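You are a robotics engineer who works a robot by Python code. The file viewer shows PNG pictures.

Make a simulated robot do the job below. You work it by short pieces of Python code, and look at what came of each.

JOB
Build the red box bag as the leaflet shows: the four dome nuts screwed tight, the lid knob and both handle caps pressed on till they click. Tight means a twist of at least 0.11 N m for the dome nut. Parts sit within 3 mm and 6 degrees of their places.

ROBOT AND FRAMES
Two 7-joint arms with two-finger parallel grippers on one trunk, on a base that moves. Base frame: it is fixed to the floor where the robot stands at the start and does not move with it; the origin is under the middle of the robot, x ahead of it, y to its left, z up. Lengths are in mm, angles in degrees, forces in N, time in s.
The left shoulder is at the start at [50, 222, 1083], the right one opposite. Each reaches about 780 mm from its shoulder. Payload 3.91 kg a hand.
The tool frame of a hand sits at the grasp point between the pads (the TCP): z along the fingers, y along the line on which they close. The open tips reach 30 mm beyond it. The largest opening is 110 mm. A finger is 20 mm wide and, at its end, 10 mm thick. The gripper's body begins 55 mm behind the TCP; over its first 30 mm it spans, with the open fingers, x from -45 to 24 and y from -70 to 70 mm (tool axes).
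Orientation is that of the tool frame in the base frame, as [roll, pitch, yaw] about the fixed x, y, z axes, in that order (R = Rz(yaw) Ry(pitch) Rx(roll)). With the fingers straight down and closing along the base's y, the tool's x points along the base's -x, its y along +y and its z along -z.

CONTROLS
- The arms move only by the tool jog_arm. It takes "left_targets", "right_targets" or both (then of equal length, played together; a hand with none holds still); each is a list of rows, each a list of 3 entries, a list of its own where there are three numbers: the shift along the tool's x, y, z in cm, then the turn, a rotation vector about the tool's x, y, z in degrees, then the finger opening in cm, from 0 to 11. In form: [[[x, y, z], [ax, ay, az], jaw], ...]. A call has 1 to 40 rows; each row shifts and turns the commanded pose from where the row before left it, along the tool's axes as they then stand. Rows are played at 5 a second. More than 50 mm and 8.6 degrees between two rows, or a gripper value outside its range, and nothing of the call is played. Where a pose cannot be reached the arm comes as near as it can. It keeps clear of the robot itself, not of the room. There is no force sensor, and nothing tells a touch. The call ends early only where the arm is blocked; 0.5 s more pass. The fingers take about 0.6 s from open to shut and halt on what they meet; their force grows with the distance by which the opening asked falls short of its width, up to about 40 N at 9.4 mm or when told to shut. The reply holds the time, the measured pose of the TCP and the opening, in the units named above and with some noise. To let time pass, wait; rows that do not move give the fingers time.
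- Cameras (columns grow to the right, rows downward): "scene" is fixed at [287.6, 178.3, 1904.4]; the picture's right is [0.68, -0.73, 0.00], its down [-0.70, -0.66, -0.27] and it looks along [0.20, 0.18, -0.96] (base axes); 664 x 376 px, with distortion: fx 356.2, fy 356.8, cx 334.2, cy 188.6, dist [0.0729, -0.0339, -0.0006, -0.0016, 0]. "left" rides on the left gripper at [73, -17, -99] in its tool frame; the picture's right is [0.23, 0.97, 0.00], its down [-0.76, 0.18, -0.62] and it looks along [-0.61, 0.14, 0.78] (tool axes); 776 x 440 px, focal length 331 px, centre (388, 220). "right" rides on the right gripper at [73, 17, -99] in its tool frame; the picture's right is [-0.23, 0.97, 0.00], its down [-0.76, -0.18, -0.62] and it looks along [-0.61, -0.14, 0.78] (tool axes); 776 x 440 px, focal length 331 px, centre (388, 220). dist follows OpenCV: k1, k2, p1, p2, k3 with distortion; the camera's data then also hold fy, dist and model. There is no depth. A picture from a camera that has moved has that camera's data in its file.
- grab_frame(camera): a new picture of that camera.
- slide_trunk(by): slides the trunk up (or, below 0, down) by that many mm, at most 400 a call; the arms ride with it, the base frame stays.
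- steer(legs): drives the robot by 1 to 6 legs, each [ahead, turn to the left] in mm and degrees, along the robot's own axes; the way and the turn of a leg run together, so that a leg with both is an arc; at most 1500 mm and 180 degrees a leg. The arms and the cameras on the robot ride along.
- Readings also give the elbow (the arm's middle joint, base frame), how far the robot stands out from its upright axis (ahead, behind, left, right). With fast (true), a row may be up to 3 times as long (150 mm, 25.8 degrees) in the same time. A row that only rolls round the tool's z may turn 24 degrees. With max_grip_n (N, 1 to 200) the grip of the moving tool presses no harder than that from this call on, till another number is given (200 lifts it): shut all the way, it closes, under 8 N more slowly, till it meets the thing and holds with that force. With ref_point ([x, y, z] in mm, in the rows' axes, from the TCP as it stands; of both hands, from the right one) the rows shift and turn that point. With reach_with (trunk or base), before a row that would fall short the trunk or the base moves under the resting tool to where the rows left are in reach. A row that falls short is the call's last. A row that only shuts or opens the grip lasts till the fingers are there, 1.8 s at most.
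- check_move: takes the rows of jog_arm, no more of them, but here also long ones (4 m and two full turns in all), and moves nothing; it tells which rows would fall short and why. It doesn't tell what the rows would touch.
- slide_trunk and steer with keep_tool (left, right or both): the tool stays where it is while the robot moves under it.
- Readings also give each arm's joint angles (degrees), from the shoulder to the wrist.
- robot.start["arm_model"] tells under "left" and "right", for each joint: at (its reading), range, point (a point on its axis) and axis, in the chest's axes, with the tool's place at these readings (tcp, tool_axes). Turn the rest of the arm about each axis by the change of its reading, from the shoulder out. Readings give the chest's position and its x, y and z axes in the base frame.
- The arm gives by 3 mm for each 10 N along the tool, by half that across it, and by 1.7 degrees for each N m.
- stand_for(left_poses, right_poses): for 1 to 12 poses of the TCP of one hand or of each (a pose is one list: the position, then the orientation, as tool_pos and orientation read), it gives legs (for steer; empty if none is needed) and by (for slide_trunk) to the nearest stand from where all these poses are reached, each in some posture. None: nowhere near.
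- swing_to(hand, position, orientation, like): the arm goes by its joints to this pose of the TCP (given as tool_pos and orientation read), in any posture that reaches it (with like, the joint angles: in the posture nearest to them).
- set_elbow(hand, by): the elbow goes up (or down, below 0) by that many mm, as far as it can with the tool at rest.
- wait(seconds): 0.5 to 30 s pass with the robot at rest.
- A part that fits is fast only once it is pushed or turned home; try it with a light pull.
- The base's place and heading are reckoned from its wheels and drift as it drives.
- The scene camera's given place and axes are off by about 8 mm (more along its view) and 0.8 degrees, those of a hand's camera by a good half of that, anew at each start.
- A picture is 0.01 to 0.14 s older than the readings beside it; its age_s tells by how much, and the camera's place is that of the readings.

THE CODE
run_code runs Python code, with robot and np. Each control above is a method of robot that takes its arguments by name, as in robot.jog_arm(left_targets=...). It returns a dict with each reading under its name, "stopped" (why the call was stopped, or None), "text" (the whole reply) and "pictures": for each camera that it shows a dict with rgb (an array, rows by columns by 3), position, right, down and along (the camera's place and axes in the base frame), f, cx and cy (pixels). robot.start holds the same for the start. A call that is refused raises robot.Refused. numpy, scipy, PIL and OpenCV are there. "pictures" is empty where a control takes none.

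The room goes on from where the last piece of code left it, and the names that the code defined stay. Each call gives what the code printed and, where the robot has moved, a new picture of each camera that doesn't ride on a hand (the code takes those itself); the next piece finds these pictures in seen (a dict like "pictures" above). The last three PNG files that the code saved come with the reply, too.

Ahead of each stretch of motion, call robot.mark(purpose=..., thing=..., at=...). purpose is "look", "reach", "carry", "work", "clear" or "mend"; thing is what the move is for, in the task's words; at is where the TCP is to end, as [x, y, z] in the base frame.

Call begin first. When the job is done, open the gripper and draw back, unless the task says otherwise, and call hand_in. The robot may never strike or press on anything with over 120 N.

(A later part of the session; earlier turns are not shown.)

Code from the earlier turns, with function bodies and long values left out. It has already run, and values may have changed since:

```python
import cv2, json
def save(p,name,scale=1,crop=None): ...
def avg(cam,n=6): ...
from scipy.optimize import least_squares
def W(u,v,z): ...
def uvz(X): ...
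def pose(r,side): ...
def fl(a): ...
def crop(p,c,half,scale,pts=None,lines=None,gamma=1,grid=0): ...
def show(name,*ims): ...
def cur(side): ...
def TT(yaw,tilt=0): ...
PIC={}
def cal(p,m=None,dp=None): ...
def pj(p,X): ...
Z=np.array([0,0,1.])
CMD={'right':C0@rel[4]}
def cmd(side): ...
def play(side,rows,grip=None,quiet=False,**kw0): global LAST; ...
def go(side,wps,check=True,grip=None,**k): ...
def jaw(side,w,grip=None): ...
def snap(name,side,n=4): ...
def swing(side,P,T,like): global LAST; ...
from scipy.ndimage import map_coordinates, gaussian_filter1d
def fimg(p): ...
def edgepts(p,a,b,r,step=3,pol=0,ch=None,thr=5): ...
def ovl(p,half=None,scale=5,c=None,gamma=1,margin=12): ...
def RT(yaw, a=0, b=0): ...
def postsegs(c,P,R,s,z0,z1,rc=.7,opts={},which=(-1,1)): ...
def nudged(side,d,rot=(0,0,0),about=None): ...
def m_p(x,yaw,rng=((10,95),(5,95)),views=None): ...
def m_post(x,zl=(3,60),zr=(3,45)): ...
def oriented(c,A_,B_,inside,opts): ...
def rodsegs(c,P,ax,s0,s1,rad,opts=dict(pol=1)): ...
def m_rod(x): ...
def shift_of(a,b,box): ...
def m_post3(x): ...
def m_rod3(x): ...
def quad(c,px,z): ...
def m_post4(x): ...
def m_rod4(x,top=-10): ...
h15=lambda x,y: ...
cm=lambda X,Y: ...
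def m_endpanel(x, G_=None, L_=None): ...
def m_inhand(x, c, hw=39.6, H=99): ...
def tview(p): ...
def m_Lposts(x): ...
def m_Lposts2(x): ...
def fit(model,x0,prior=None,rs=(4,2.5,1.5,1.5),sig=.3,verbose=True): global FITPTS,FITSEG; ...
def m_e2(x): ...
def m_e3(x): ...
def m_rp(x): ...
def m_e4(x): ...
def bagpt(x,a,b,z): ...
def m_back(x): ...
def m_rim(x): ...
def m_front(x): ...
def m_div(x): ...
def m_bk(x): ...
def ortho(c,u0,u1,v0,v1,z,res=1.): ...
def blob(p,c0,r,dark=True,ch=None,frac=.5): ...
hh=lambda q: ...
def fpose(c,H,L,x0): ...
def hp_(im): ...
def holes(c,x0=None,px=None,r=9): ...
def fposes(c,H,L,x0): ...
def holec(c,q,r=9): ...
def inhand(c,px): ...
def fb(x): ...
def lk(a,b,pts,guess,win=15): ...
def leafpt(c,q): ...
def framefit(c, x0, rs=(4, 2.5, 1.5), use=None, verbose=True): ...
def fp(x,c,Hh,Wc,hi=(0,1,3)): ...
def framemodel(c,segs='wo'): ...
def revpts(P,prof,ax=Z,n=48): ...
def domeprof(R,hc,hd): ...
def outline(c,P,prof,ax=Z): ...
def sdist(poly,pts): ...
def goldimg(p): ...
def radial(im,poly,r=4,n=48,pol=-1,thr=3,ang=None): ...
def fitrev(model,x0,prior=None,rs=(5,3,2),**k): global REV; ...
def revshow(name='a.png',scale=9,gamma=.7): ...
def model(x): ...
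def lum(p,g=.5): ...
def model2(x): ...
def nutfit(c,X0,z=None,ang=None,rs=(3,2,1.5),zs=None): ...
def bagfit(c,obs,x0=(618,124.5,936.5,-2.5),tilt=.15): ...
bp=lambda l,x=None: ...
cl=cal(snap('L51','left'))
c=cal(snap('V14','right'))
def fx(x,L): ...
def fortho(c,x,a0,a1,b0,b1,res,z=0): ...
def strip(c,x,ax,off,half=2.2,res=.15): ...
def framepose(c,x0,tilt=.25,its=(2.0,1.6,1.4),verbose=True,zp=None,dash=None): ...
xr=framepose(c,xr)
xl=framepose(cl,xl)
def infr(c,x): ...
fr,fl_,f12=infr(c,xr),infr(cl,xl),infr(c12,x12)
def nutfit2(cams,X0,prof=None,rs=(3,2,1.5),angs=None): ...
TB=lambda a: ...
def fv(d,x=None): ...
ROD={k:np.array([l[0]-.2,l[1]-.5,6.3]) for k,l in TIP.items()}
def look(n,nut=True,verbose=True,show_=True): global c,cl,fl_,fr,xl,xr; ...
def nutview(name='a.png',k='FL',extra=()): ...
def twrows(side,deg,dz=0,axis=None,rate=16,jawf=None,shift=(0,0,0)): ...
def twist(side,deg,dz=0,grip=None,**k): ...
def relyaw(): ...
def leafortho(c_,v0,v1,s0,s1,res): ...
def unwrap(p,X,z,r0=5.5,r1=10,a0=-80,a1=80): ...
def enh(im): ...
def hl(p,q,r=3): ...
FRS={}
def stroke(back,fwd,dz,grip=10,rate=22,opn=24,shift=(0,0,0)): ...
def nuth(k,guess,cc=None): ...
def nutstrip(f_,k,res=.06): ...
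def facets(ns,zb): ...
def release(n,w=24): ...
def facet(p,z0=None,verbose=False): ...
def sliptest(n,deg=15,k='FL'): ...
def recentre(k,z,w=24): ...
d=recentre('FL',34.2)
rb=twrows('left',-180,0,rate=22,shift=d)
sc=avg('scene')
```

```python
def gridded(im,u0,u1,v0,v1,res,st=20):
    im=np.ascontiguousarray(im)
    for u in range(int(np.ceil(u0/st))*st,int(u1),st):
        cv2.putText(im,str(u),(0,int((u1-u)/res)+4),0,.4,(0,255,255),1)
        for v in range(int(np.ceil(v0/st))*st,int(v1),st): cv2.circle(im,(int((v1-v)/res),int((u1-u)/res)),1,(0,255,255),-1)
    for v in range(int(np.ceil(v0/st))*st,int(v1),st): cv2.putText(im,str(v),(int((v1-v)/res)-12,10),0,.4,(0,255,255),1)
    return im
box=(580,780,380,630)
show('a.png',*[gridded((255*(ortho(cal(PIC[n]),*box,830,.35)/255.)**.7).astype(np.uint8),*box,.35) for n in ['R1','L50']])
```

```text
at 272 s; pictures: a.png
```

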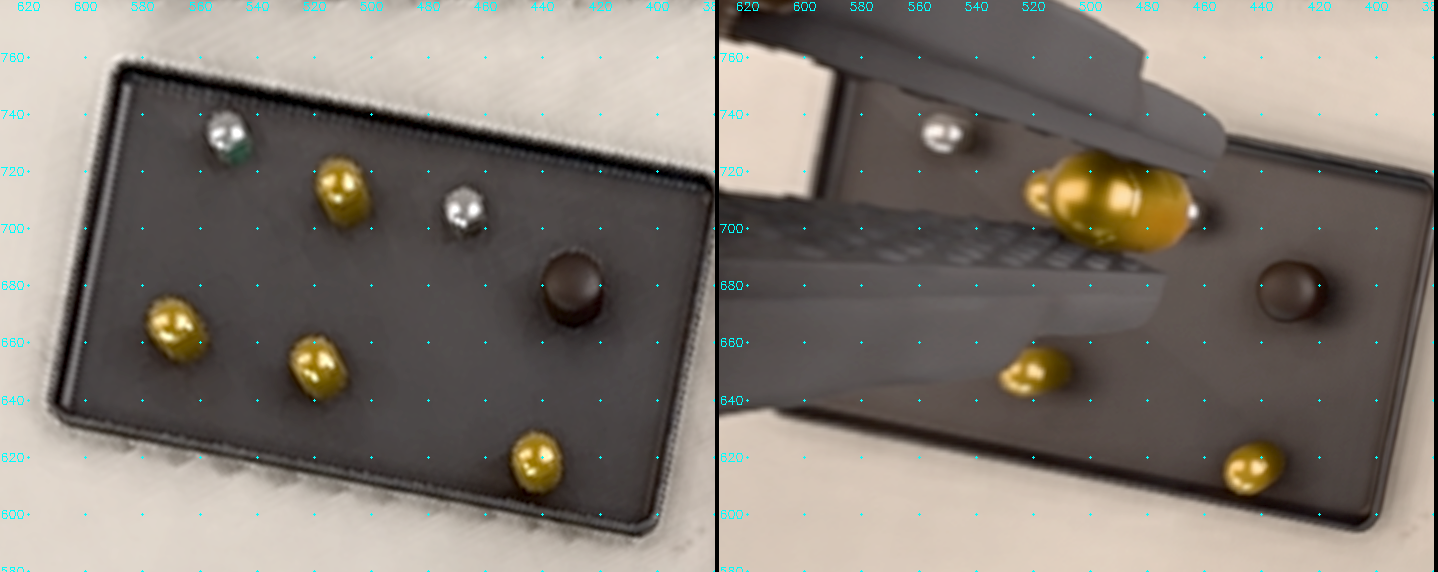

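```python
c50=cal(PIC['L50'])
XB=nutfit(c50,W(649,519.5,824));XA=nutfit(c50,W(616.5,442.5,824));print(uvz(XB).round(1),uvz(XA).round(1))
def tonut(X,yaw,y0,opn=30,z=858.3):
    P0,T0=cmd('left');a=uvz(P0);b=uvz(X)
    f=lambda s:y0+(yaw-y0)*s;p=lambda s,z_:W(a[0]+(b[0]-a[0])*s,a[1]+(b[1]-a[1])*s,z_)
    return [(P0+Z*22,T0,26,14),(p(.12,1012),TT(f(.12)),opn),(p(.4,1008),TT(f(.4)),opn),(p(.7,965),TT(f(.7)),opn),(p(.97,905),TT(f(.97)),opn),(p(1,880),TT(yaw),opn,20),(p(1,z),TT(yaw),opn,10)]
robot.mark(purpose='reach',thing='second dome nut',at=fl(XB+Z*34.3))
wl=tonut(XB,55,-239)
try: r=go('left',wl,ang=20,step=35,smooth=1)
except robot.Refused as e:
    print('refused',str(e)[:300])
cl=cal(snap('L75','left'))
X=nutfit(cl,XB);print(uvz(X).round(2),((X-cl['P'])@cl['T']).round(2));revshow()
save(cl,'l.png',1);save(snap('V75','right'),'r.png',1)
```

```text
n [36] mad [0.15]
n [41] mad [0.05]
[650.2 518.7 824. ] [616.7 442.4 824. ]
refused row 3 steps farther than a row can; nothing moved
numpy/_core/fromnumeric.py:3860: RuntimeWarning: Mean of empty slice.
  return _methods._mean(a, axis=axis, dtype=dtype,
numpy/_core/_methods.py:144: RuntimeWarning: invalid value encountered in scalar divide
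  ret = ret.dtype.type(ret / rcount)
n [0] mad [nan]
[650.24 518.66 824.  ] [-271.99 -142.56  145.74]
at 272 s; pictures: scene, a.png, l.png, r.png
```

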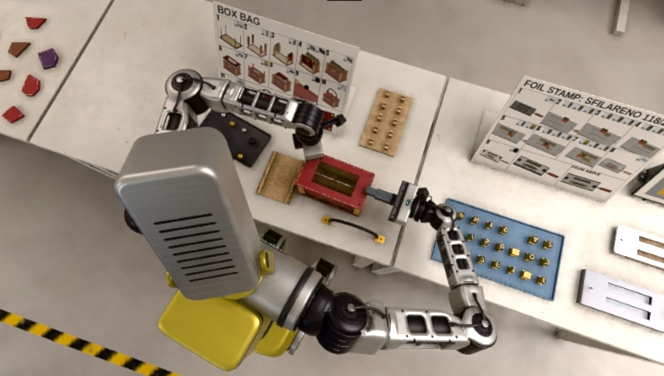

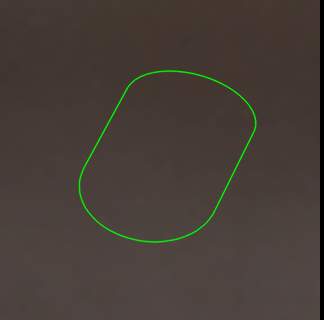

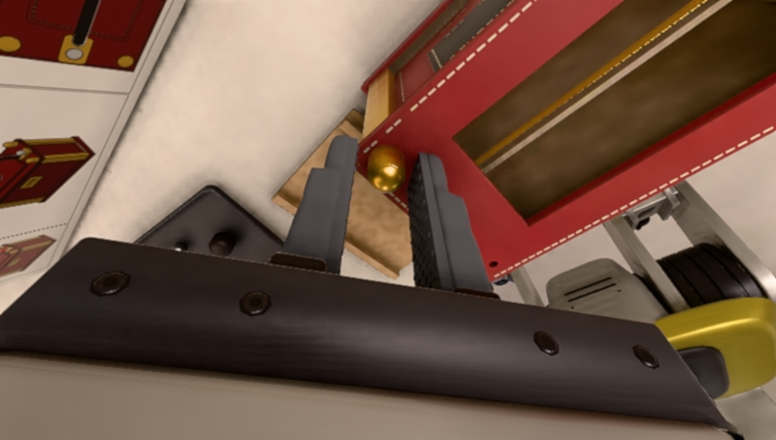

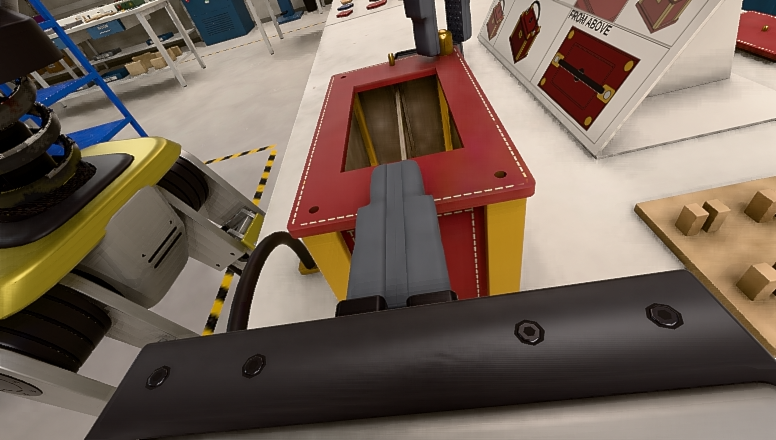

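```python
wl=tonut(XB,-95,-239,opn=27)
r=go('left',wl,ang=8,step=35,smooth=1)
cl=cal(snap('L75','left'))
X=nutfit(cl,XB);print(uvz(X).round(2),((X-cl['P'])@cl['T']).round(2));revshow()
save(cl,'l.png',1.5);save(snap('V75','right'),'r.png',1)
```

```text
left cmd [650.2, 518.7, 858.3] yaw -95.0 | cam-cmd [0.1, 2.8, 0.7] rd-cmd [0.9, 1.7, -1.2] rot [-0.31, 0.2, -0.05] w 26.2 q [70, 83, -91, 120, 77, -73, -46] elb [454.0, 718.0, 1132.0] cz 1155.2 t 277.6 
n [20] mad [0.36]
[651.31 519.4  824.  ] [-0.11  0.92 34.12]
at 278 s; pictures: scene, a.png, l.png, r.png
```

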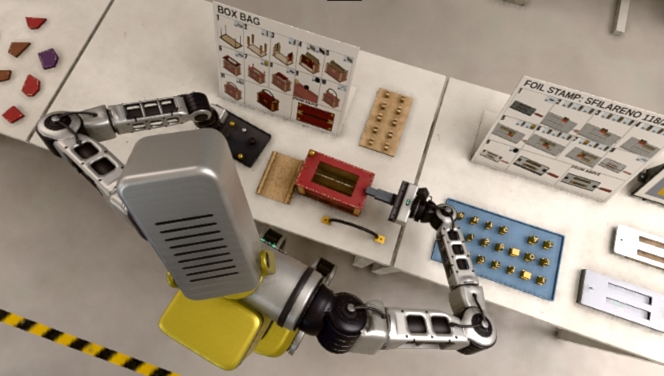

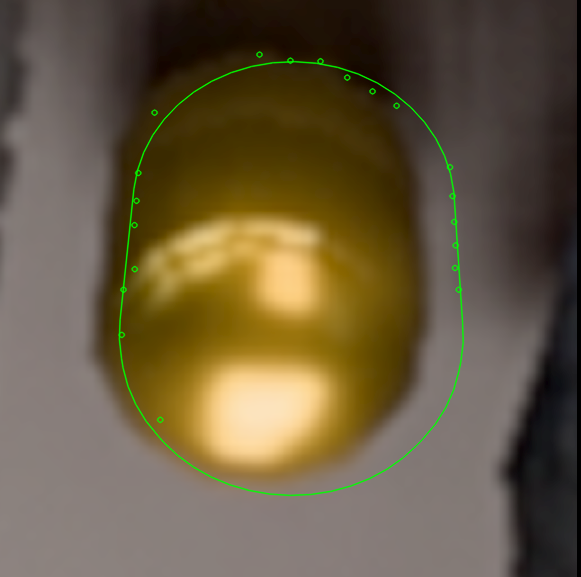

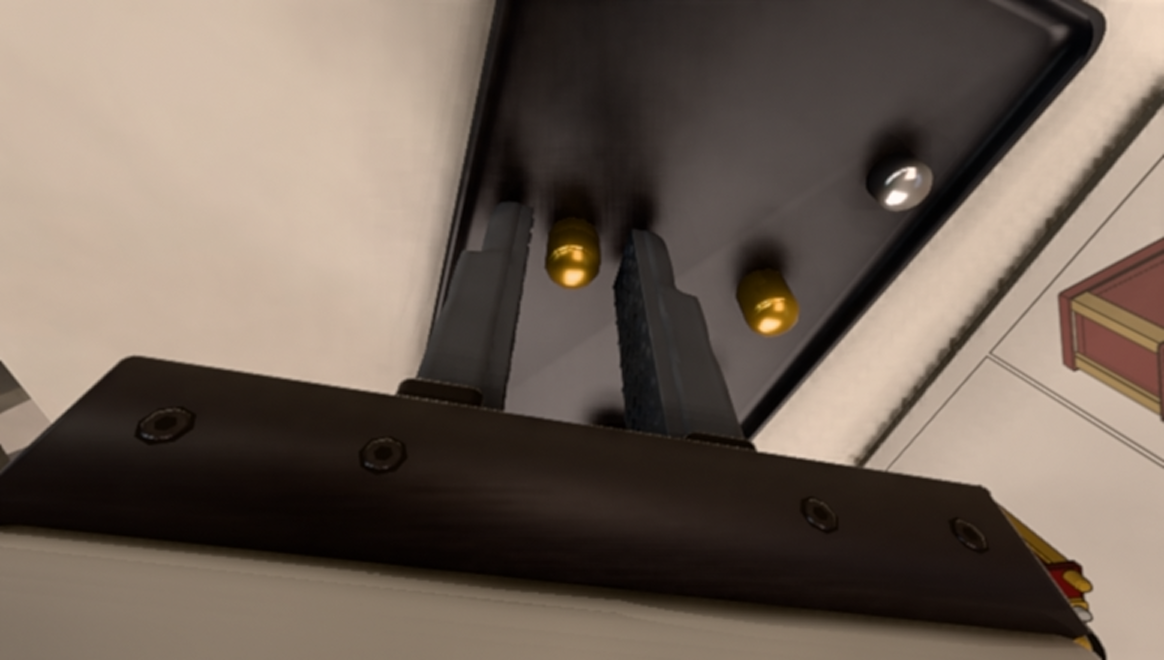

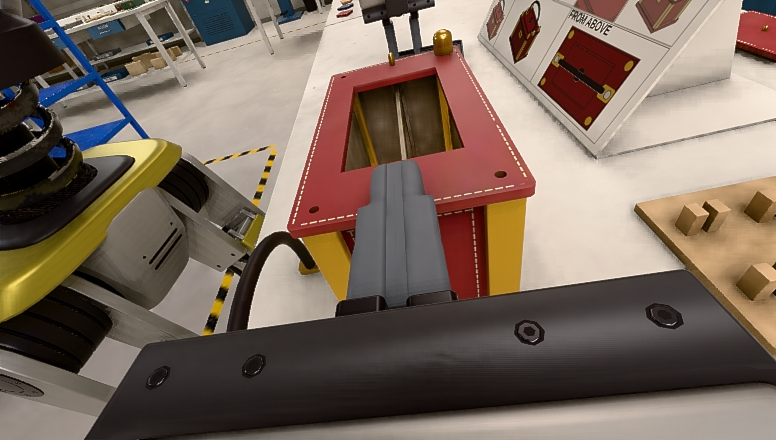

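```python
CREF=(uvz(PIC['L74']['cmd'][:3,3]),infr(cal(PIC['L74']),xl)['P'])
def f2cmd(p): return W(*(CREF[0]+fv(np.array(p)-CREF[1])))
def tobag(k,yaw,y0,z=48):
    P0,T0=cmd('left');a=uvz(P0);b=uvz(f2cmd((*ROD[k][:2],z)))
    f=lambda s:y0+(yaw-y0)*s;p=lambda s,z_:W(a[0]+(b[0]-a[0])*s,a[1]+(b[1]-a[1])*s,z_)
    return [(P0+Z*16,T0,None,12),(p(.08,930),TT(f(.12))),(p(.35,1000),TT(f(.42))),(p(.7,1012),TT(f(.75))),(p(.98,1005),TT(f(.98))),(p(1,b[2]),TT(yaw),None,12)]
r=jaw('left',0,grip=9);assert 13<r['left_gripper_width']<17.5
robot.mark(purpose='carry',thing='second dome nut',at=fl(f2cmd((*ROD['NL'][:2],37))))
r=go('left',tobag('NL',54,-95),ang=8,step=35,smooth=1)
NT=np.array([.7,0,34.1])
look(76)
X=nutfit2([fl_,fr],fl_['P']+fl_['T']@NT,angs=[TB,None]);print(X.round(2),ROD['NL'],'in tool',(fl_['T'].T@(X-fl_['P'])).round(2));revshow('b.png',scale=12)
save(cl,'l.png',1.5)
```

```text
left cmd [650.2, 518.7, 858.3] yaw -95.0 | cam-cmd [-0.5, 0.5, 0.5] rd-cmd [0.8, 1.2, -1.3] rot [0.03, 0.21, -0.08] w 15.4 q [70, 82, -91, 120, 77, -73, -46] elb [460.0, 714.0, 1137.0] cz 1155.2 t 278.8 
left cmd [576.2, 215.6, 982.4] yaw 54.0 | cam-cmd [-0.6, 2.0, 1.1] rd-cmd [0.6, 1.0, 0.4] rot [0.11, -0.22, -0.0] w 15.4 q [90, 25, -88, 124, 91, -92, 162] elb [644.0, 497.0, 1161.0] cz 1161.5 t 283.9 
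frame [618.91 127.37 937.77  -2.36   0.25   0.2 ] n 97 89 mad 0.04 0.1
frame [617.45 125.31 935.6   -2.72  -0.11  -0.03] n 44 43 mad 0.03 0.11
R tip [ -0.6  -95.78  -0.25] L tcp [-45.41  88.86  47.37] nut by tool [-45.71  88.39  13.27] axis [0.14 0.2 ]
n [19, 43] mad [0.13 0.11]
[-44.98  89.39  12.7 ] [-45.2  89.5   6.3] in tool [-0.54 -0.07 34.67]
at 284 s; pictures: scene, b.png, l.png
```

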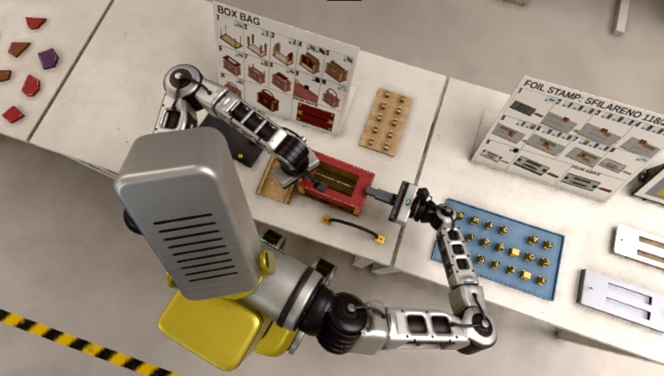

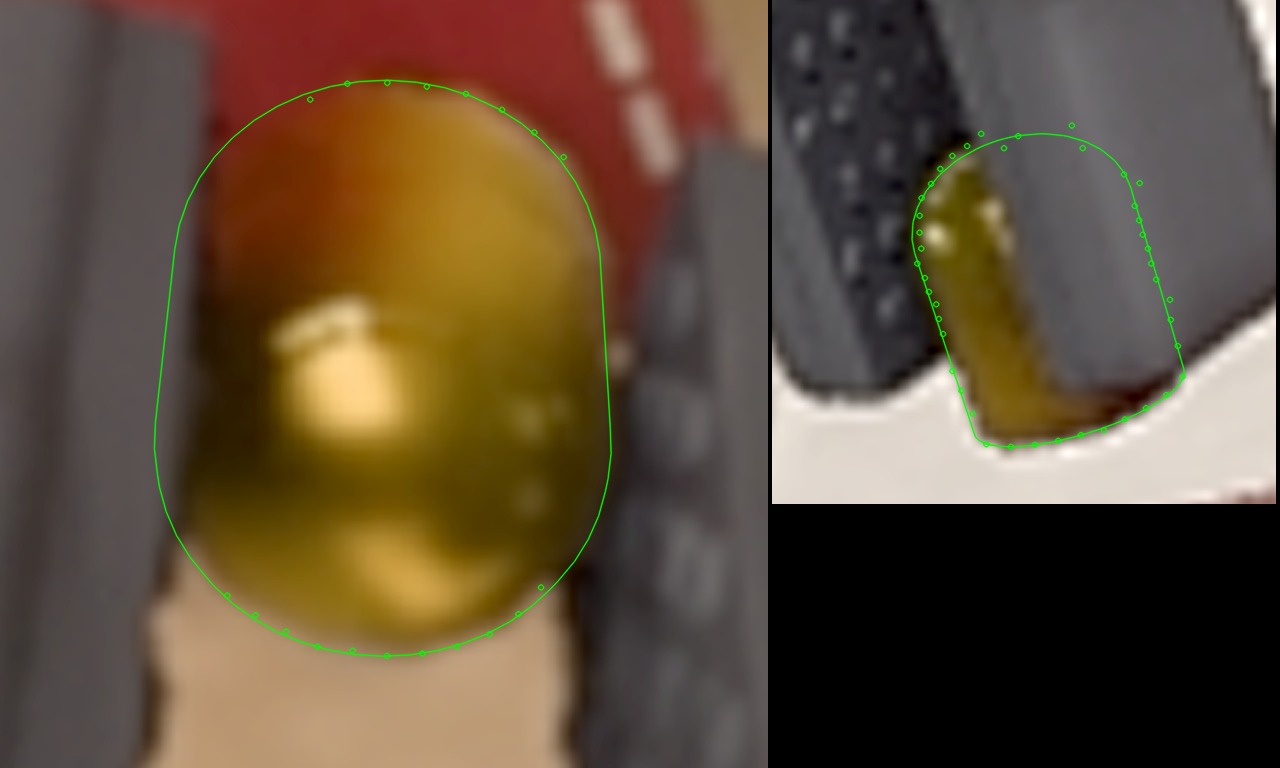

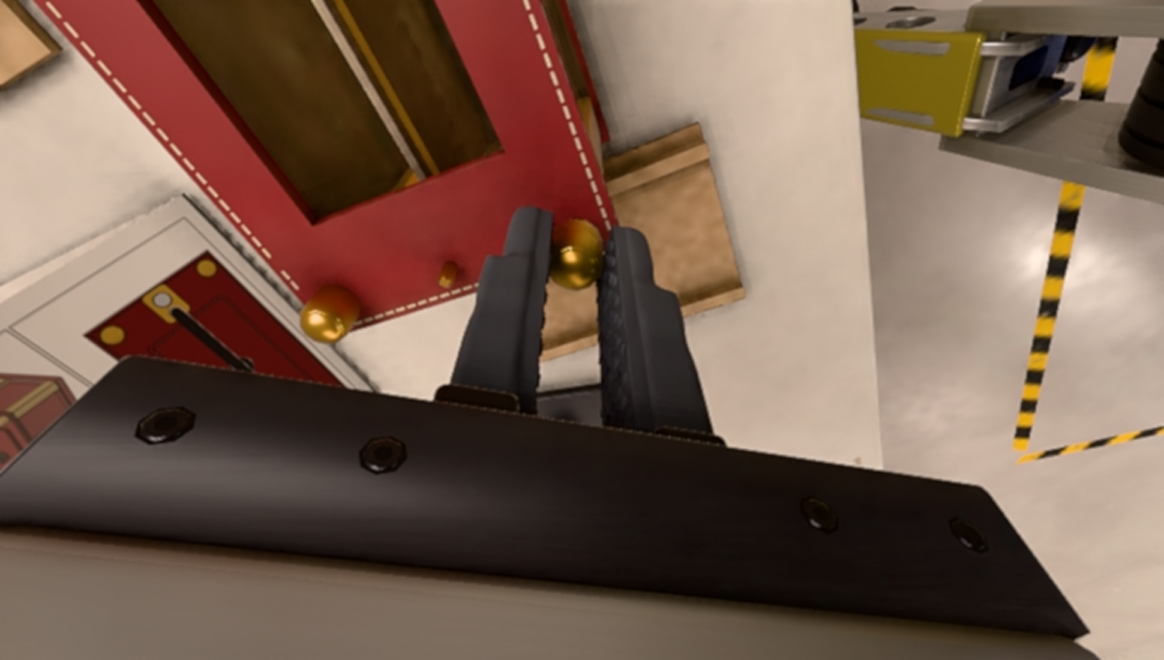

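```python
NT=np.array([-.4,0,34.6])
r=go('left',[nudged('left',fv((-.1,.35,-5)))+(None,4),nudged('left',fv((-.1,.35,-11.4)))+(None,2)])
look(77);FRS[77]=fr
show('a.png',nutstrip(fr,'NL'),crop(fl_,(384,168),40,6,gamma=.7),crop(PIC['L76'],(384,168),40,6,gamma=.7))
```

```text
left cmd [576.1, 216.0, 971.0] yaw 54.0 | cam-cmd [-0.2, 1.1, 3.8] rd-cmd [0.6, 1.1, 3.4] rot [-0.12, -0.26, -0.14] w 15.5 q [89, 25, -88, 124, 90, -91, 162] elb [647.0, 497.0, 1158.0] cz 1161.6 t 285.3 
frame [619.04 127.17 937.81  -2.29   0.28   0.13] n 95 86 mad 0.04 0.1
frame [617.32 125.25 934.4   -2.66  -0.08  -0.04] n 44 44 mad 0.03 0.1
R tip [ -0.87 -95.58  -0.23] L tcp [-45.21  89.2   38.58] nut by tool [-44.89  89.53   3.98] axis [ 0.17 -0.01]
at 285 s; pictures: scene, a.png
```

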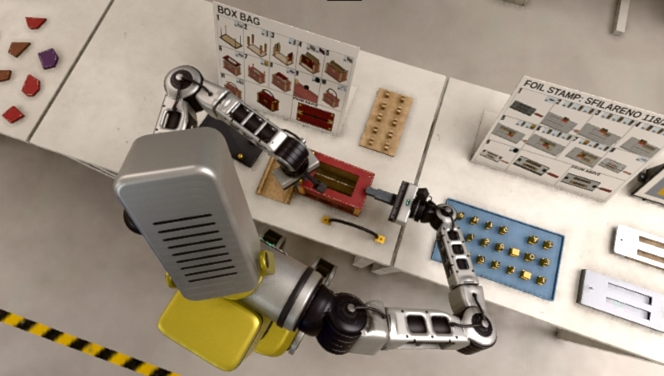

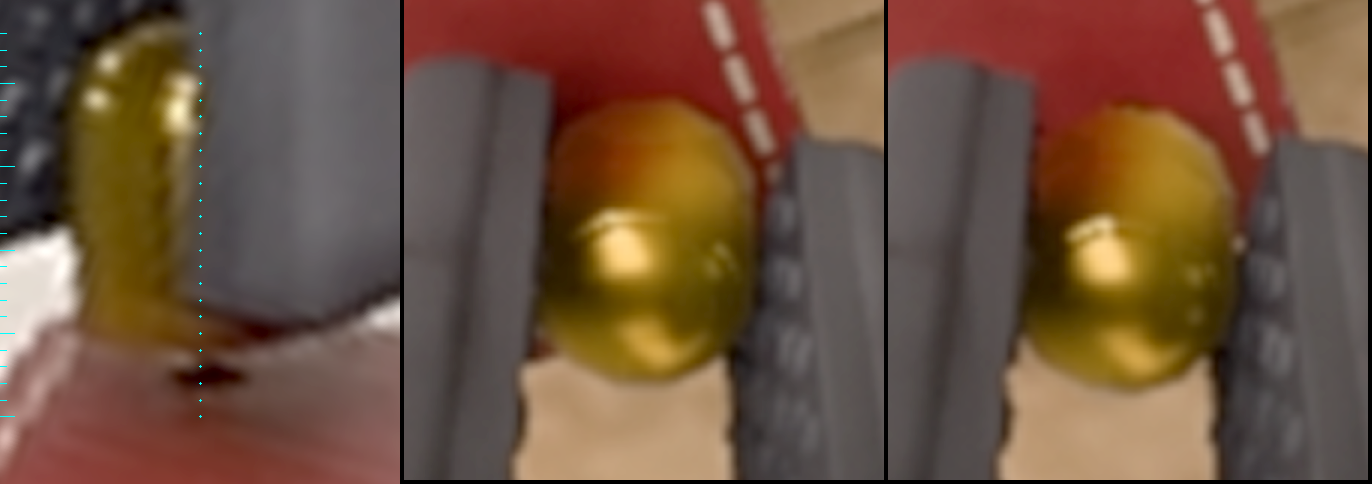

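```python
robot.mark(purpose='work',thing='second dome nut',at=fl(cmd('left')[0]-Z*3))
def axis_now(): 
    P,T=cmd('left');return P+T@np.array([NT[0],NT[1],0])
AX=axis_now();RT0=fr['P'].copy()
def bagshift():  # bag's slip under the right hand at the nut, frame axes
    return (FR0['T']@fr['T'].T@(ROD[KN]-fr['P'])+FR0['P']-ROD[KN])*[1,1,0]
FR0=fr;KN='NL'
def nextstroke(gap,deg=330,grip=10,back=None,dz=.65):
    global NT
    P,T=cmd('left');tgt=AX*[1,1,0]+W(*fv(bagshift()))*.8+Z*(ZREF+34.3+gap);NT=np.array([0,0,34.3])
    return stroke(back or deg,deg,dz,grip=grip,rate=23,shift=uvz(tgt-P))
ZREF=935.0
r=twist('left',326,.4,rate=20)
look(78,verbose=False);FRS[78]=fr;print('gap',nuth('NL',2.3),bagshift().round(2))
r=nextstroke(2.3,326)
look(79,verbose=False);FRS[79]=fr;print('gap',nuth('NL',1.7),bagshift().round(2))
show('a.png',*[nutstrip(FRS[n],'NL') for n in (77,78,79)])
```

```text
left cmd [576.4, 215.9, 970.6] yaw 88.0 | cam-cmd [0.5, 0.3, -0.0] rd-cmd [1.8, 2.3, 1.3] rot [-0.03, 0.06, -0.13] w 15.0 q [90, 25, -89, 123, 90, -91, -164] elb [648.0, 497.0, 1155.0] cz 1157.0 t 289.3 
R tip [ -0.76 -95.77  -0.22] L tcp [-45.19  89.08  36.44] nut by tool [-45.25  89.47   1.84] axis [-0.08 -0.01]
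gap 2.949908362473959 [0.01 0.21 0.  ]
left cmd [576.4, 216.5, 971.0] yaw 88.0 | cam-cmd [-0.4, 2.2, 1.8] rd-cmd [-0.4, 1.7, 0.2] rot [0.21, 0.01, -0.21] w 15.0 q [89, 25, -89, 124, 90, -91, -164] elb [644.0, 497.0, 1159.0] cz 1160.7 t 297.7 
R tip [ -0.37 -95.67  -0.22] L tcp [-45.31  89.82  36.29] nut by tool [-45.33  89.93   1.99] axis [-0.02  0.18]
gap 2.090766855926031 [-0.47  0.1  -0.  ]
at 298 s; pictures: scene, a.png
```

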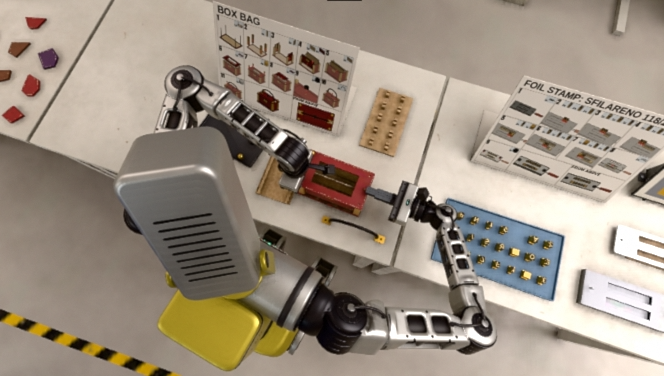

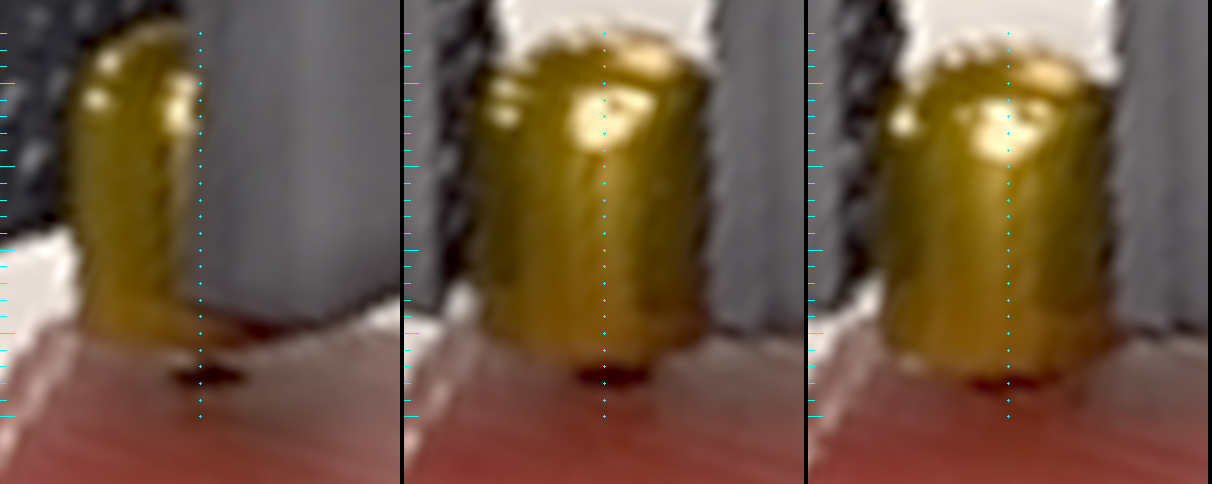

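```python
n=80
for g in (1.9,1.2,.5,0):
    r=nextstroke(g,328,dz=.65 if g>.3 else .1)
    look(n,verbose=False);FRS[n]=fr;print('gap',nuth('NL',max(g-.6,0)).round(2),bagshift().round(2),facet(PIC['L%d'%n]));n+=1
r=nextstroke(0,310,grip=12,back=328,dz=0)
sliptest(84,k='NL')
show('a.png',*[nutstrip(FRS[n],'NL') for n in (81,82,83,85)])
show('b.png',np.hstack([crop(PIC['L%d'%n],(384,168),28,8,gamma=.6) for n in (83,84,85)]))
```

```text
left cmd [576.0, 216.4, 970.6] yaw 88.0 | cam-cmd [-0.1, 1.2, 1.7] rd-cmd [0.1, 1.3, 1.1] rot [0.26, -0.06, 0.06] w 15.3 q [88, 25, -88, 124, 90, -92, -164] elb [649.0, 499.0, 1153.0] cz 1161.2 t 306.7 
R tip [ -0.42 -96.01  -0.24] L tcp [-45.36  89.1   36.99] nut by tool [-45.35  89.24   2.69] axis [0.01 0.22]
gap 1.57 [-0.15  0.5  -0.  ] (np.float64(7.5), np.float64(0.13), np.float64(0.046), np.float64(8.39))
left cmd [576.3, 216.7, 969.8] yaw 88.0 | cam-cmd [0.0, 0.2, 4.1] rd-cmd [0.6, 0.8, 4.6] rot [-0.28, 0.04, 0.0] w 15.1 q [88, 26, -88, 124, 90, -92, -164] elb [646.0, 497.0, 1156.0] cz 1159.8 t 315.5 
R tip [ -0.5  -95.97  -0.24] L tcp [-45.36  88.55  38.05] nut by tool [-45.38  88.41   3.75] axis [-0.03 -0.23]
gap 0.99 [ 0.06  0.49 -0.  ] (np.float64(5.7), np.float64(0.08), np.float64(0.061), np.float64(8.37))
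left cmd [576.4, 216.7, 969.2] yaw 88.0 | cam-cmd [0.5, 0.2, 3.3] rd-cmd [0.2, 2.0, 4.1] rot [0.01, 0.06, -0.13] w 14.8 q [89, 26, -88, 124, 90, -92, -164] elb [647.0, 499.0, 1155.0] cz 1159.3 t 324.0 
R tip [ -0.47 -96.08  -0.25] L tcp [-45.39  89.37  37.56] nut by tool [-45.43  89.38   3.26] axis [-0.06  0.02]
gap 0.27 [ 0.23  0.65 -0.  ] (np.float64(7.8), np.float64(0.05), np.float64(0.053), np.float64(9.38))
left cmd [576.6, 216.8, 969.2] yaw 88.0 | cam-cmd [0.3, -0.3, 3.7] rd-cmd [-0.1, 1.4, 4.4] rot [0.17, -0.04, 0.1] w 15.2 q [89, 25, -88, 124, 90, -92, -164] elb [642.0, 497.0, 1153.0] cz 1160.0 t 332.4 
R tip [ -0.46 -96.2   -0.26] L tcp [-45.38  88.85  37.94] nut by tool [-45.38  88.95   3.64] axis [0.01 0.16]
gap -0.3 [ 0.18  0.76 -0.  ] (np.float64(26.0), np.float64(0.07), np.float64(0.065), np.float64(9.47))
left cmd [576.6, 216.9, 969.3] yaw 106.0 | cam-cmd [0.9, 0.1, 5.6] rd-cmd [0.2, 0.3, 5.5] rot [0.02, -0.1, -0.04] w 14.9 q [89, 25, -88, 124, 90, -91, -146] elb [646.0, 497.0, 1154.0] cz 1161.1 t 341.1 
R tip [ -0.23 -96.32  -0.22] L tcp [-45.24  88.73  38.67] nut by tool [-45.21  88.74   4.37] axis [0.05 0.02]
left cmd [576.6, 216.9, 969.3] yaw 91.0 | cam-cmd [-0.4, -0.0, 4.2] rd-cmd [0.0, 0.2, 5.6] rot [0.02, -0.19, 0.4] w 14.8 q [89, 25, -88, 124, 90, -92, -161] elb [646.0, 497.0, 1154.0] cz 1161.1 t 342.0 
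R tip [ -0.21 -96.47  -0.22] L tcp [-45.36  88.56  38.57] nut by tool [-45.28  88.58   4.27] axis [0.13 0.03]
facet (np.float64(25.4), np.float64(0.02), np.float64(0.044), np.float64(9.69)) (np.float64(29.6), np.float64(0.04), np.float64(0.04), np.float64(9.46)) slip 4.2 gap -0.48 -0.24 relyaw 0.38 0.73 bag yaw -2.59 -2.58
at 342 s; pictures: scene, a.png, b.png
```

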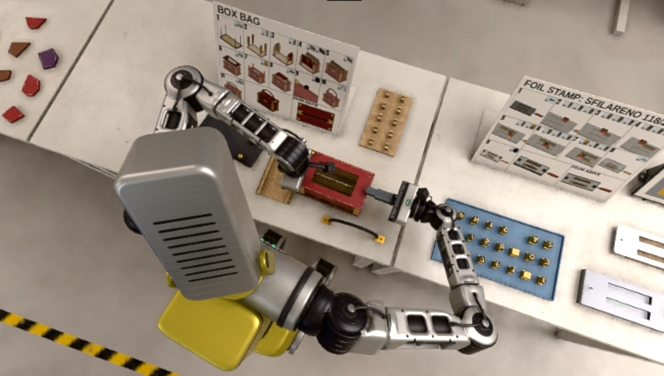

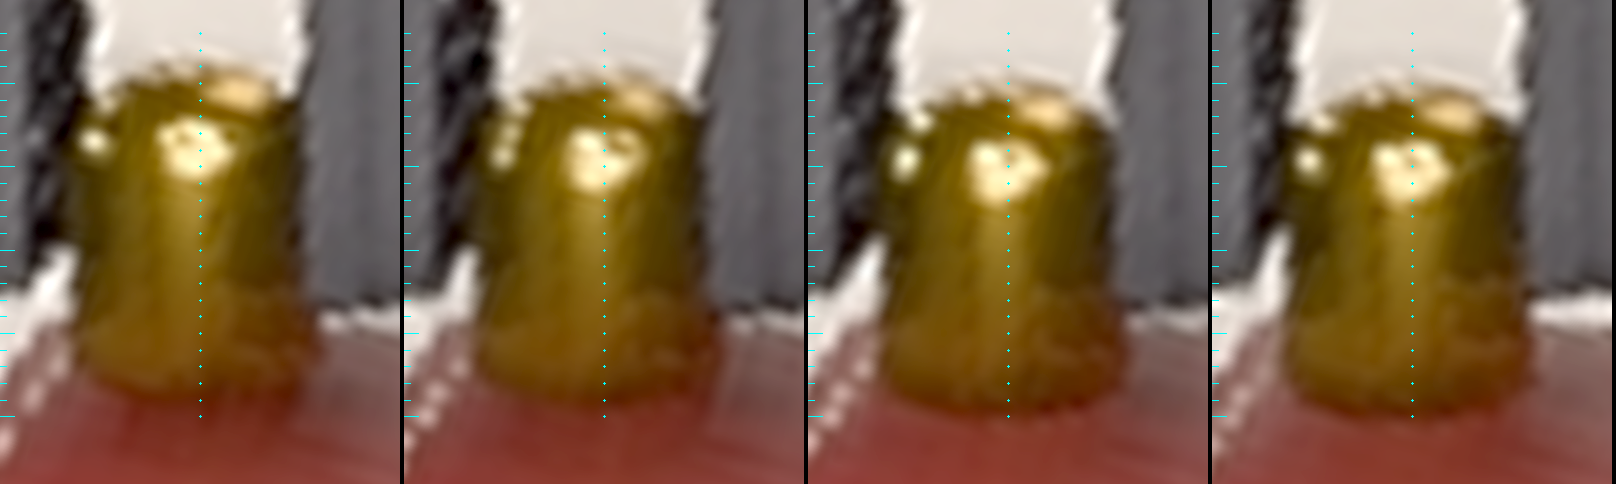

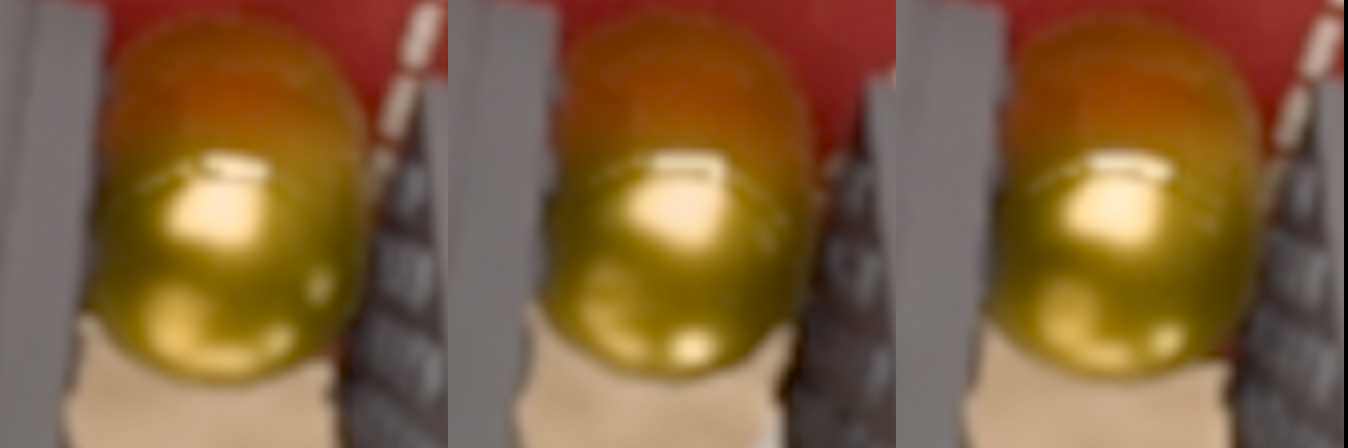

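```python
release(86)
def facet2(p,zc=None):
    # dome side (image bottom) against whatever is behind it
    t=tview(p);im=p['rgb'].astype(float);aa=np.radians(np.arange(128,233,2.));rr=np.arange(4,11.5,.04);z=zc or 21.
    A,R_=np.meshgrid(aa,rr,indexing='ij');q=pj(t,np.stack([R_*np.cos(A),R_*np.sin(A),R_*0+z],-1))
    g=gaussian_filter1d(map_coordinates(im[...,2],[q[...,1],q[...,0]],order=3),7,axis=1,order=1)
    k0=np.argmax(gaussian_filter1d(g[10:-10].mean(0),4));lo,hi=max(k0-35,1),min(k0+35,len(rr)-1);k=lo+np.argmax(g[:,lo:hi],1);r_=rr[k]
    A=np.stack([aa*0+1,np.cos(aa),np.sin(aa),np.sin(2*aa),np.cos(12*aa),np.sin(12*aa)],1)
    s=least_squares(lambda x:(A@x-r_)/.08,np.linalg.lstsq(A,r_,rcond=None)[0],loss='cauchy');x=s.x
    return float(round(np.degrees(np.arctan2(x[5],x[4]))/12%30,1)),float(round(np.hypot(x[5],x[4]),2)),float(round(np.median(abs(s.fun))*.08,3))
for n in (63,64,66,67,68,69,72,73,74,83,84,85,86): print(n,facet2(PIC['L%d'%n]),facet(PIC['L%d'%n])[0])
```

```text
left cmd [576.6, 216.9, 969.3] yaw 91.0 | cam-cmd [-0.3, 0.4, 3.8] rd-cmd [1.0, -0.5, 4.3] rot [-0.02, -0.12, 0.3] w 24.0 q [89, 25, -88, 124, 90, -92, -161] elb [645.0, 498.0, 1155.0] cz 1161.0 t 342.6 
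R tip [ -0.12 -96.38  -0.26] L tcp [-45.44  88.67  37.44] nut by tool [-45.4   88.67   3.14] axis [0.07 0.01]
spring [-0.09  0.11 -1.13] [-0.03  0.07 -0.02] frame vs right hand [0.05 0.01 0.01]
63 (17.4, 0.06, 0.058) 7.6
64 (10.9, 0.04, 0.039) 5.9
66 (9.6, 0.02, 0.039) 11.2
67 (11.1, 0.06, 0.04) 10.4
68 (6.4, 0.1, 0.042) 8.7
69 (24.9, 0.08, 0.036) 21.6
72 (6.4, 0.02, 0.048) 13.1
73 (23.0, 0.02, 0.068) 29.6
74 (11.2, 0.07, 0.075) 10.2
83 (7.6, 0.04, 0.019) 26.0
84 (12.4, 0.04, 0.031) 25.4
85 (9.7, 0.04, 0.025) 29.6
86 (12.3, 0.08, 0.026) 27.6
at 343 s; pictures: scene
```

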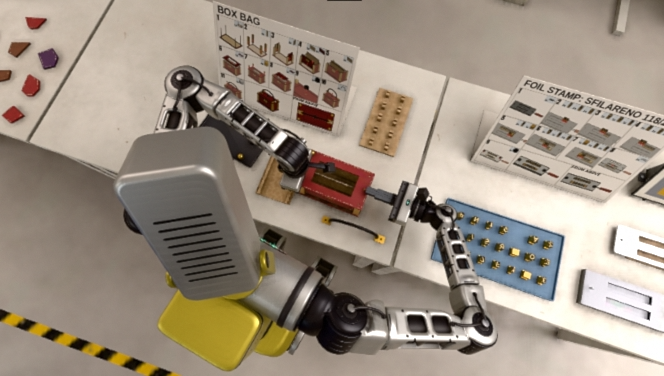

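```python
def zfix():
    global ZREF;ZREF=CMD['left'][2,3]-fl_['P'][2];return ZREF
print(zfix())
AX=cmd('left')[0]+W(*fv(np.r_[ROD['NL'][:2]-fl_['P'][:2],0]))*.7;FR0=fr
r=nextstroke(0,300,grip=12,back=326,dz=0)
sliptest(87,k='NL')
print(facet2(PIC['L87']),facet2(PIC['L88']))
def ringview(ns,name='b.png'):
    show(name,np.vstack([np.hstack([crop(PIC['L%d'%n],(384,168),28,10,gamma=.6) for n in ns]),np.hstack([cv2.resize(enh(unwrap(PIC['L%d'%n],NT,34.5,5.5,10.5)),(560,125)) for n in ns])]))
ringview((87,88))
```

```text
931.8611820142073
left cmd [576.7, 217.5, 966.2] yaw 117.0 | cam-cmd [0.5, -1.8, 3.6] rd-cmd [0.3, -0.9, 3.3] rot [0.22, -0.18, 0.2] w 15.0 q [90, 25, -89, 123, 90, -91, -135] elb [645.0, 493.0, 1157.0] cz 1159.8 t 350.4 
R tip [  0.31 -96.83  -0.24] L tcp [-44.9   88.29  34.49] nut by tool [-44.83  88.4    0.19] axis [0.11 0.19]
left cmd [576.7, 217.5, 966.2] yaw 102.0 | cam-cmd [0.5, -1.3, 3.9] rd-cmd [-0.6, 0.5, 3.7] rot [-0.04, -0.16, 0.28] w 15.4 q [89, 26, -89, 124, 90, -91, -150] elb [645.0, 498.0, 1154.0] cz 1159.6 t 351.4 
R tip [  0.18 -96.61  -0.25] L tcp [-45.26  88.71  34.49] nut by tool [-45.2   88.7    0.19] axis [ 0.1  -0.02]
facet (np.float64(26.0), np.float64(0.06), np.float64(0.054), np.float64(7.43)) (np.float64(5.2), np.float64(0.08), np.float64(0.046), np.float64(7.84)) slip 9.2 gap -0.45 -0.46 relyaw 0.55 0.66 bag yaw -2.61 -2.62
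(25.7, 0.01, 0.043) (7.2, 0.08, 0.038)
at 351 s; pictures: scene, b.png
```

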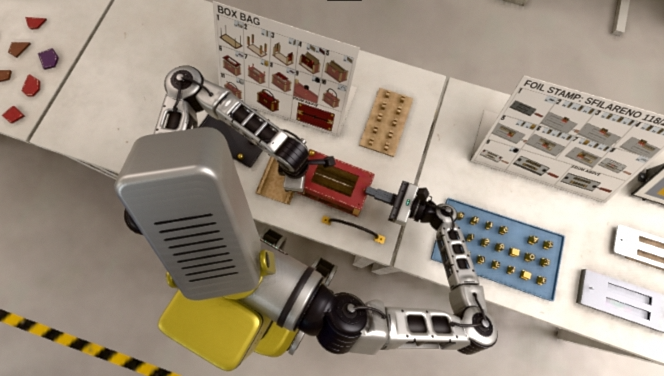

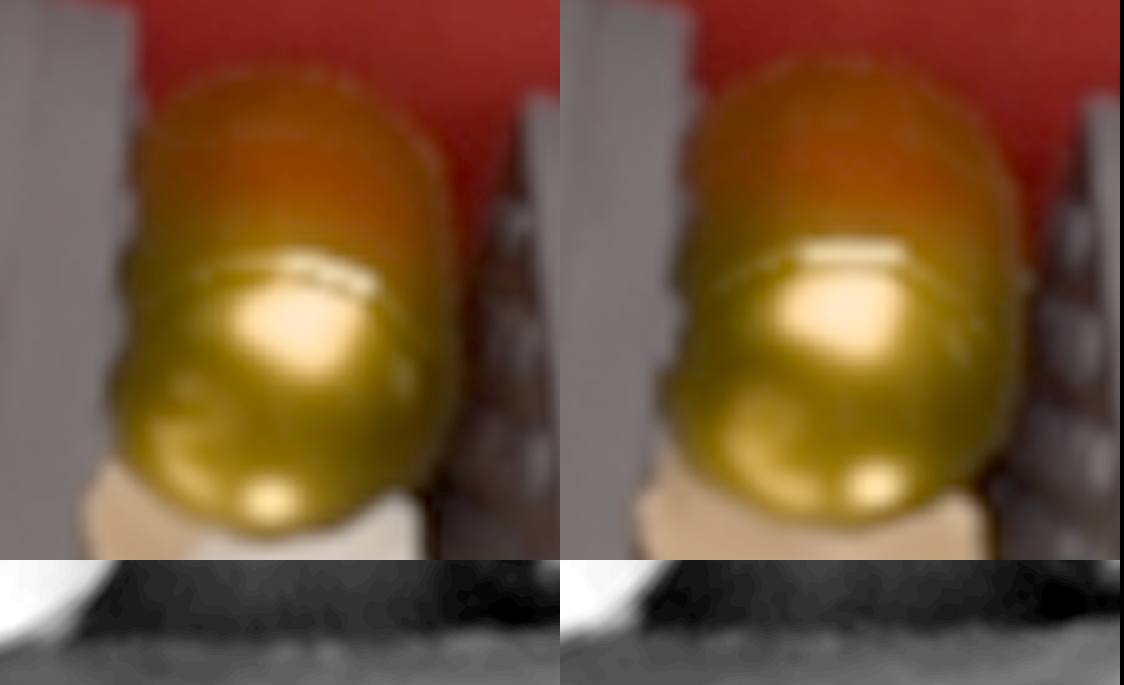

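```python
robot.mark(purpose='clear',thing='second dome nut',at=fl(cmd('left')[0]+Z*30))
release(89)
def resync(side):
    P,T=cur(side);Pr,Tr=pose(LAST,side);d=((P+Pr)/2-CMD[side][:3,3]);CMD[side][:3,3]+=d*.85;print('resync',uvz(d).round(2))
resync('left');CREF=(uvz(cmd('left')[0]),fl_['P'].copy());print(CREF)
c75=cal(PIC['L75']);XD=nutfit(c75,W(711,510.5,824),rs=(5,3,2));print(uvz(XD).round(1));revshow('b.png')
XD=(XD+W(711.2,510,824))/2
robot.mark(purpose='reach',thing='third dome nut',at=fl(XD+Z*34.3))
r=go('left',tonut(XD,-30,-258,opn=28),ang=8.3,step=35,smooth=1)
cl=cal(snap('L90','left'))
X=nutfit(cl,XD,rs=(6,4,2));print(uvz(X).round(2),((X-cl['P'])@cl['T']).round(2));revshow()
save(cl,'l.png',1.5)
```

```text
left cmd [576.7, 217.5, 966.2] yaw 102.0 | cam-cmd [0.4, -1.3, 3.9] rd-cmd [-0.7, 0.5, 3.7] rot [-0.05, -0.16, 0.21] w 24.4 q [89, 26, -89, 124, 90, -91, -150] elb [645.0, 498.0, 1154.0] cz 1159.6 t 351.9 
R tip [  0.18 -96.65  -0.26] L tcp [-45.43  88.71  34.45] nut by tool [-45.37  88.69   0.15] axis [ 0.1  -0.03]
spring [-0.17 -0.   -0.04] [-0.01 -0.   -0.05] frame vs right hand [ 0.01 -0.   -0.01]
resync [-0.17 -0.41  3.84]
(array([576.6 , 217.11, 969.42]), array([-45.43,  88.71,  34.45]))
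n [29] mad [0.39]
[711.7 512.1 824. ]
left cmd [711.5, 511.0, 858.3] yaw -30.0 | cam-cmd [0.3, 1.6, 0.4] rd-cmd [-0.1, 0.8, -0.4] rot [-0.01, 0.02, 0.03] w 28.5 q [77, 73, -97, 107, 81, -73, 15] elb [505.0, 692.0, 1135.0] cz 1160.2 t 359.0 
n [48] mad [0.23]
[711.25 510.63 824.  ] [-0.28 -0.99 34.28]
at 359 s; pictures: scene, b.png, a.png, l.png
```

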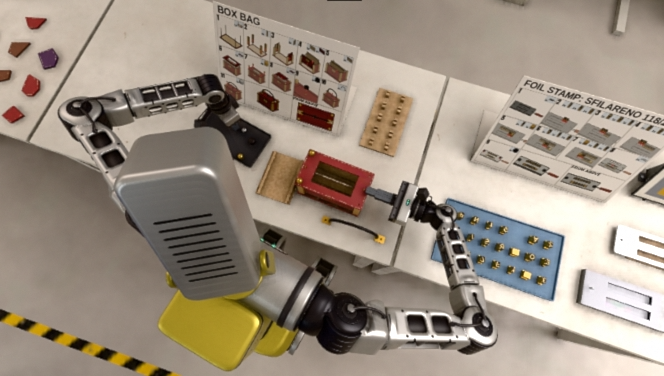

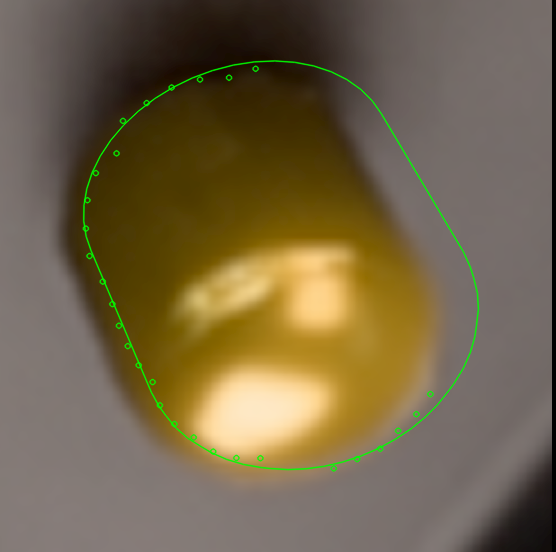

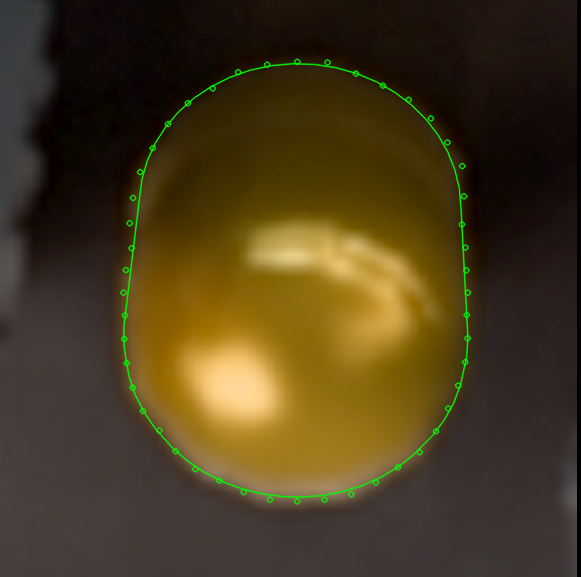

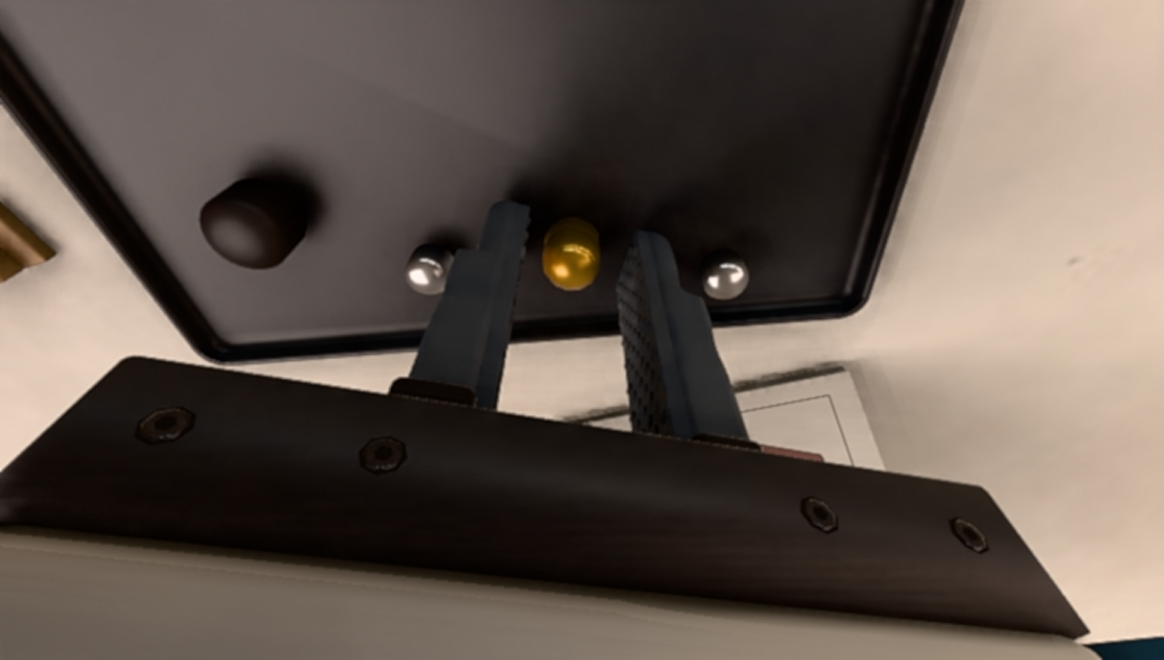

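```python
r=jaw('left',0,grip=9);assert 13<r['left_gripper_width']<17.5
KN='FR'
robot.mark(purpose='carry',thing='third dome nut',at=fl(f2cmd((*ROD[KN][:2],38))))
def tobag(k,yaw,y0,z=48):
    P0,T0=cmd('left');a=uvz(P0);b=uvz(f2cmd((*ROD[k][:2],z)))
    f=lambda s:y0+(yaw-y0)*s;p=lambda s,z_:W(a[0]+(b[0]-a[0])*s,a[1]+(b[1]-a[1])*s,z_)
    return [(P0+Z*16,T0,None,12),(p(.06,935),TT(f(.1))),(p(.3,1010),TT(f(.35))),(p(.7,1018),TT(f(.75))),(p(.98,1005),TT(f(.98))),(p(1,b[2]),TT(yaw),None,12)]
r=go('left',tobag(KN,72,-30),ang=8,step=38,smooth=1)
NT=np.array([-.3,0,34.3])
look(91)
X=nutfit2([fl_,fr],fl_['P']+fl_['T']@NT,angs=[TB,None]);print(X.round(2),ROD[KN],'in tool',(fl_['T'].T@(X-fl_['P'])).round(2));revshow('b.png',scale=8)
save(cl,'l.png',1.5);save(c,'r.png',1.5)
print(robot.check_move(left_targets=[[[0,0,1.4],[0,0,0],0]]+twrows('left',326,0,rate=20))['text'])
```

```text
left cmd [711.5, 511.0, 858.3] yaw -30.0 | cam-cmd [0.2, 1.5, 0.2] rd-cmd [-0.2, 0.8, -0.6] rot [-0.09, -0.01, 0.02] w 15.6 q [77, 73, -97, 107, 81, -73, 15] elb [505.0, 692.0, 1135.0] cz 1160.2 t 360.1 
left cmd [658.6, 34.0, 983.0] yaw 72.0 | cam-cmd [0.6, -0.2, 1.6] rd-cmd [1.2, 0.2, 1.2] rot [-0.16, 0.03, 0.0] w 15.6 q [94, -9, -92, 69, 94, -89, 160] elb [632.0, 322.0, 1178.0] cz 1159.1 t 364.3 
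frame [618.62 128.3  937.73  -2.6    0.22   0.06] n 65 62 mad 0.04 0.11
frame [617.77 126.05 935.51  -2.99  -0.04  -0.05] n 63 62 mad 0.03 0.14
R tip [  0.13 -96.7   -0.24] L tcp [ 46.08 -89.81  48.06] nut by tool [ 46.11 -89.57  13.76] axis [-0.07 -0.09]
n [19, 48] mad [0.13 0.2 ]
[ 45.93 -89.9   14.47] [ 44.8 -90.5   6.3] in tool [ 0.06  0.1  33.59]
every row is in reach
at 364 s; pictures: scene, b.png, l.png, r.png
```

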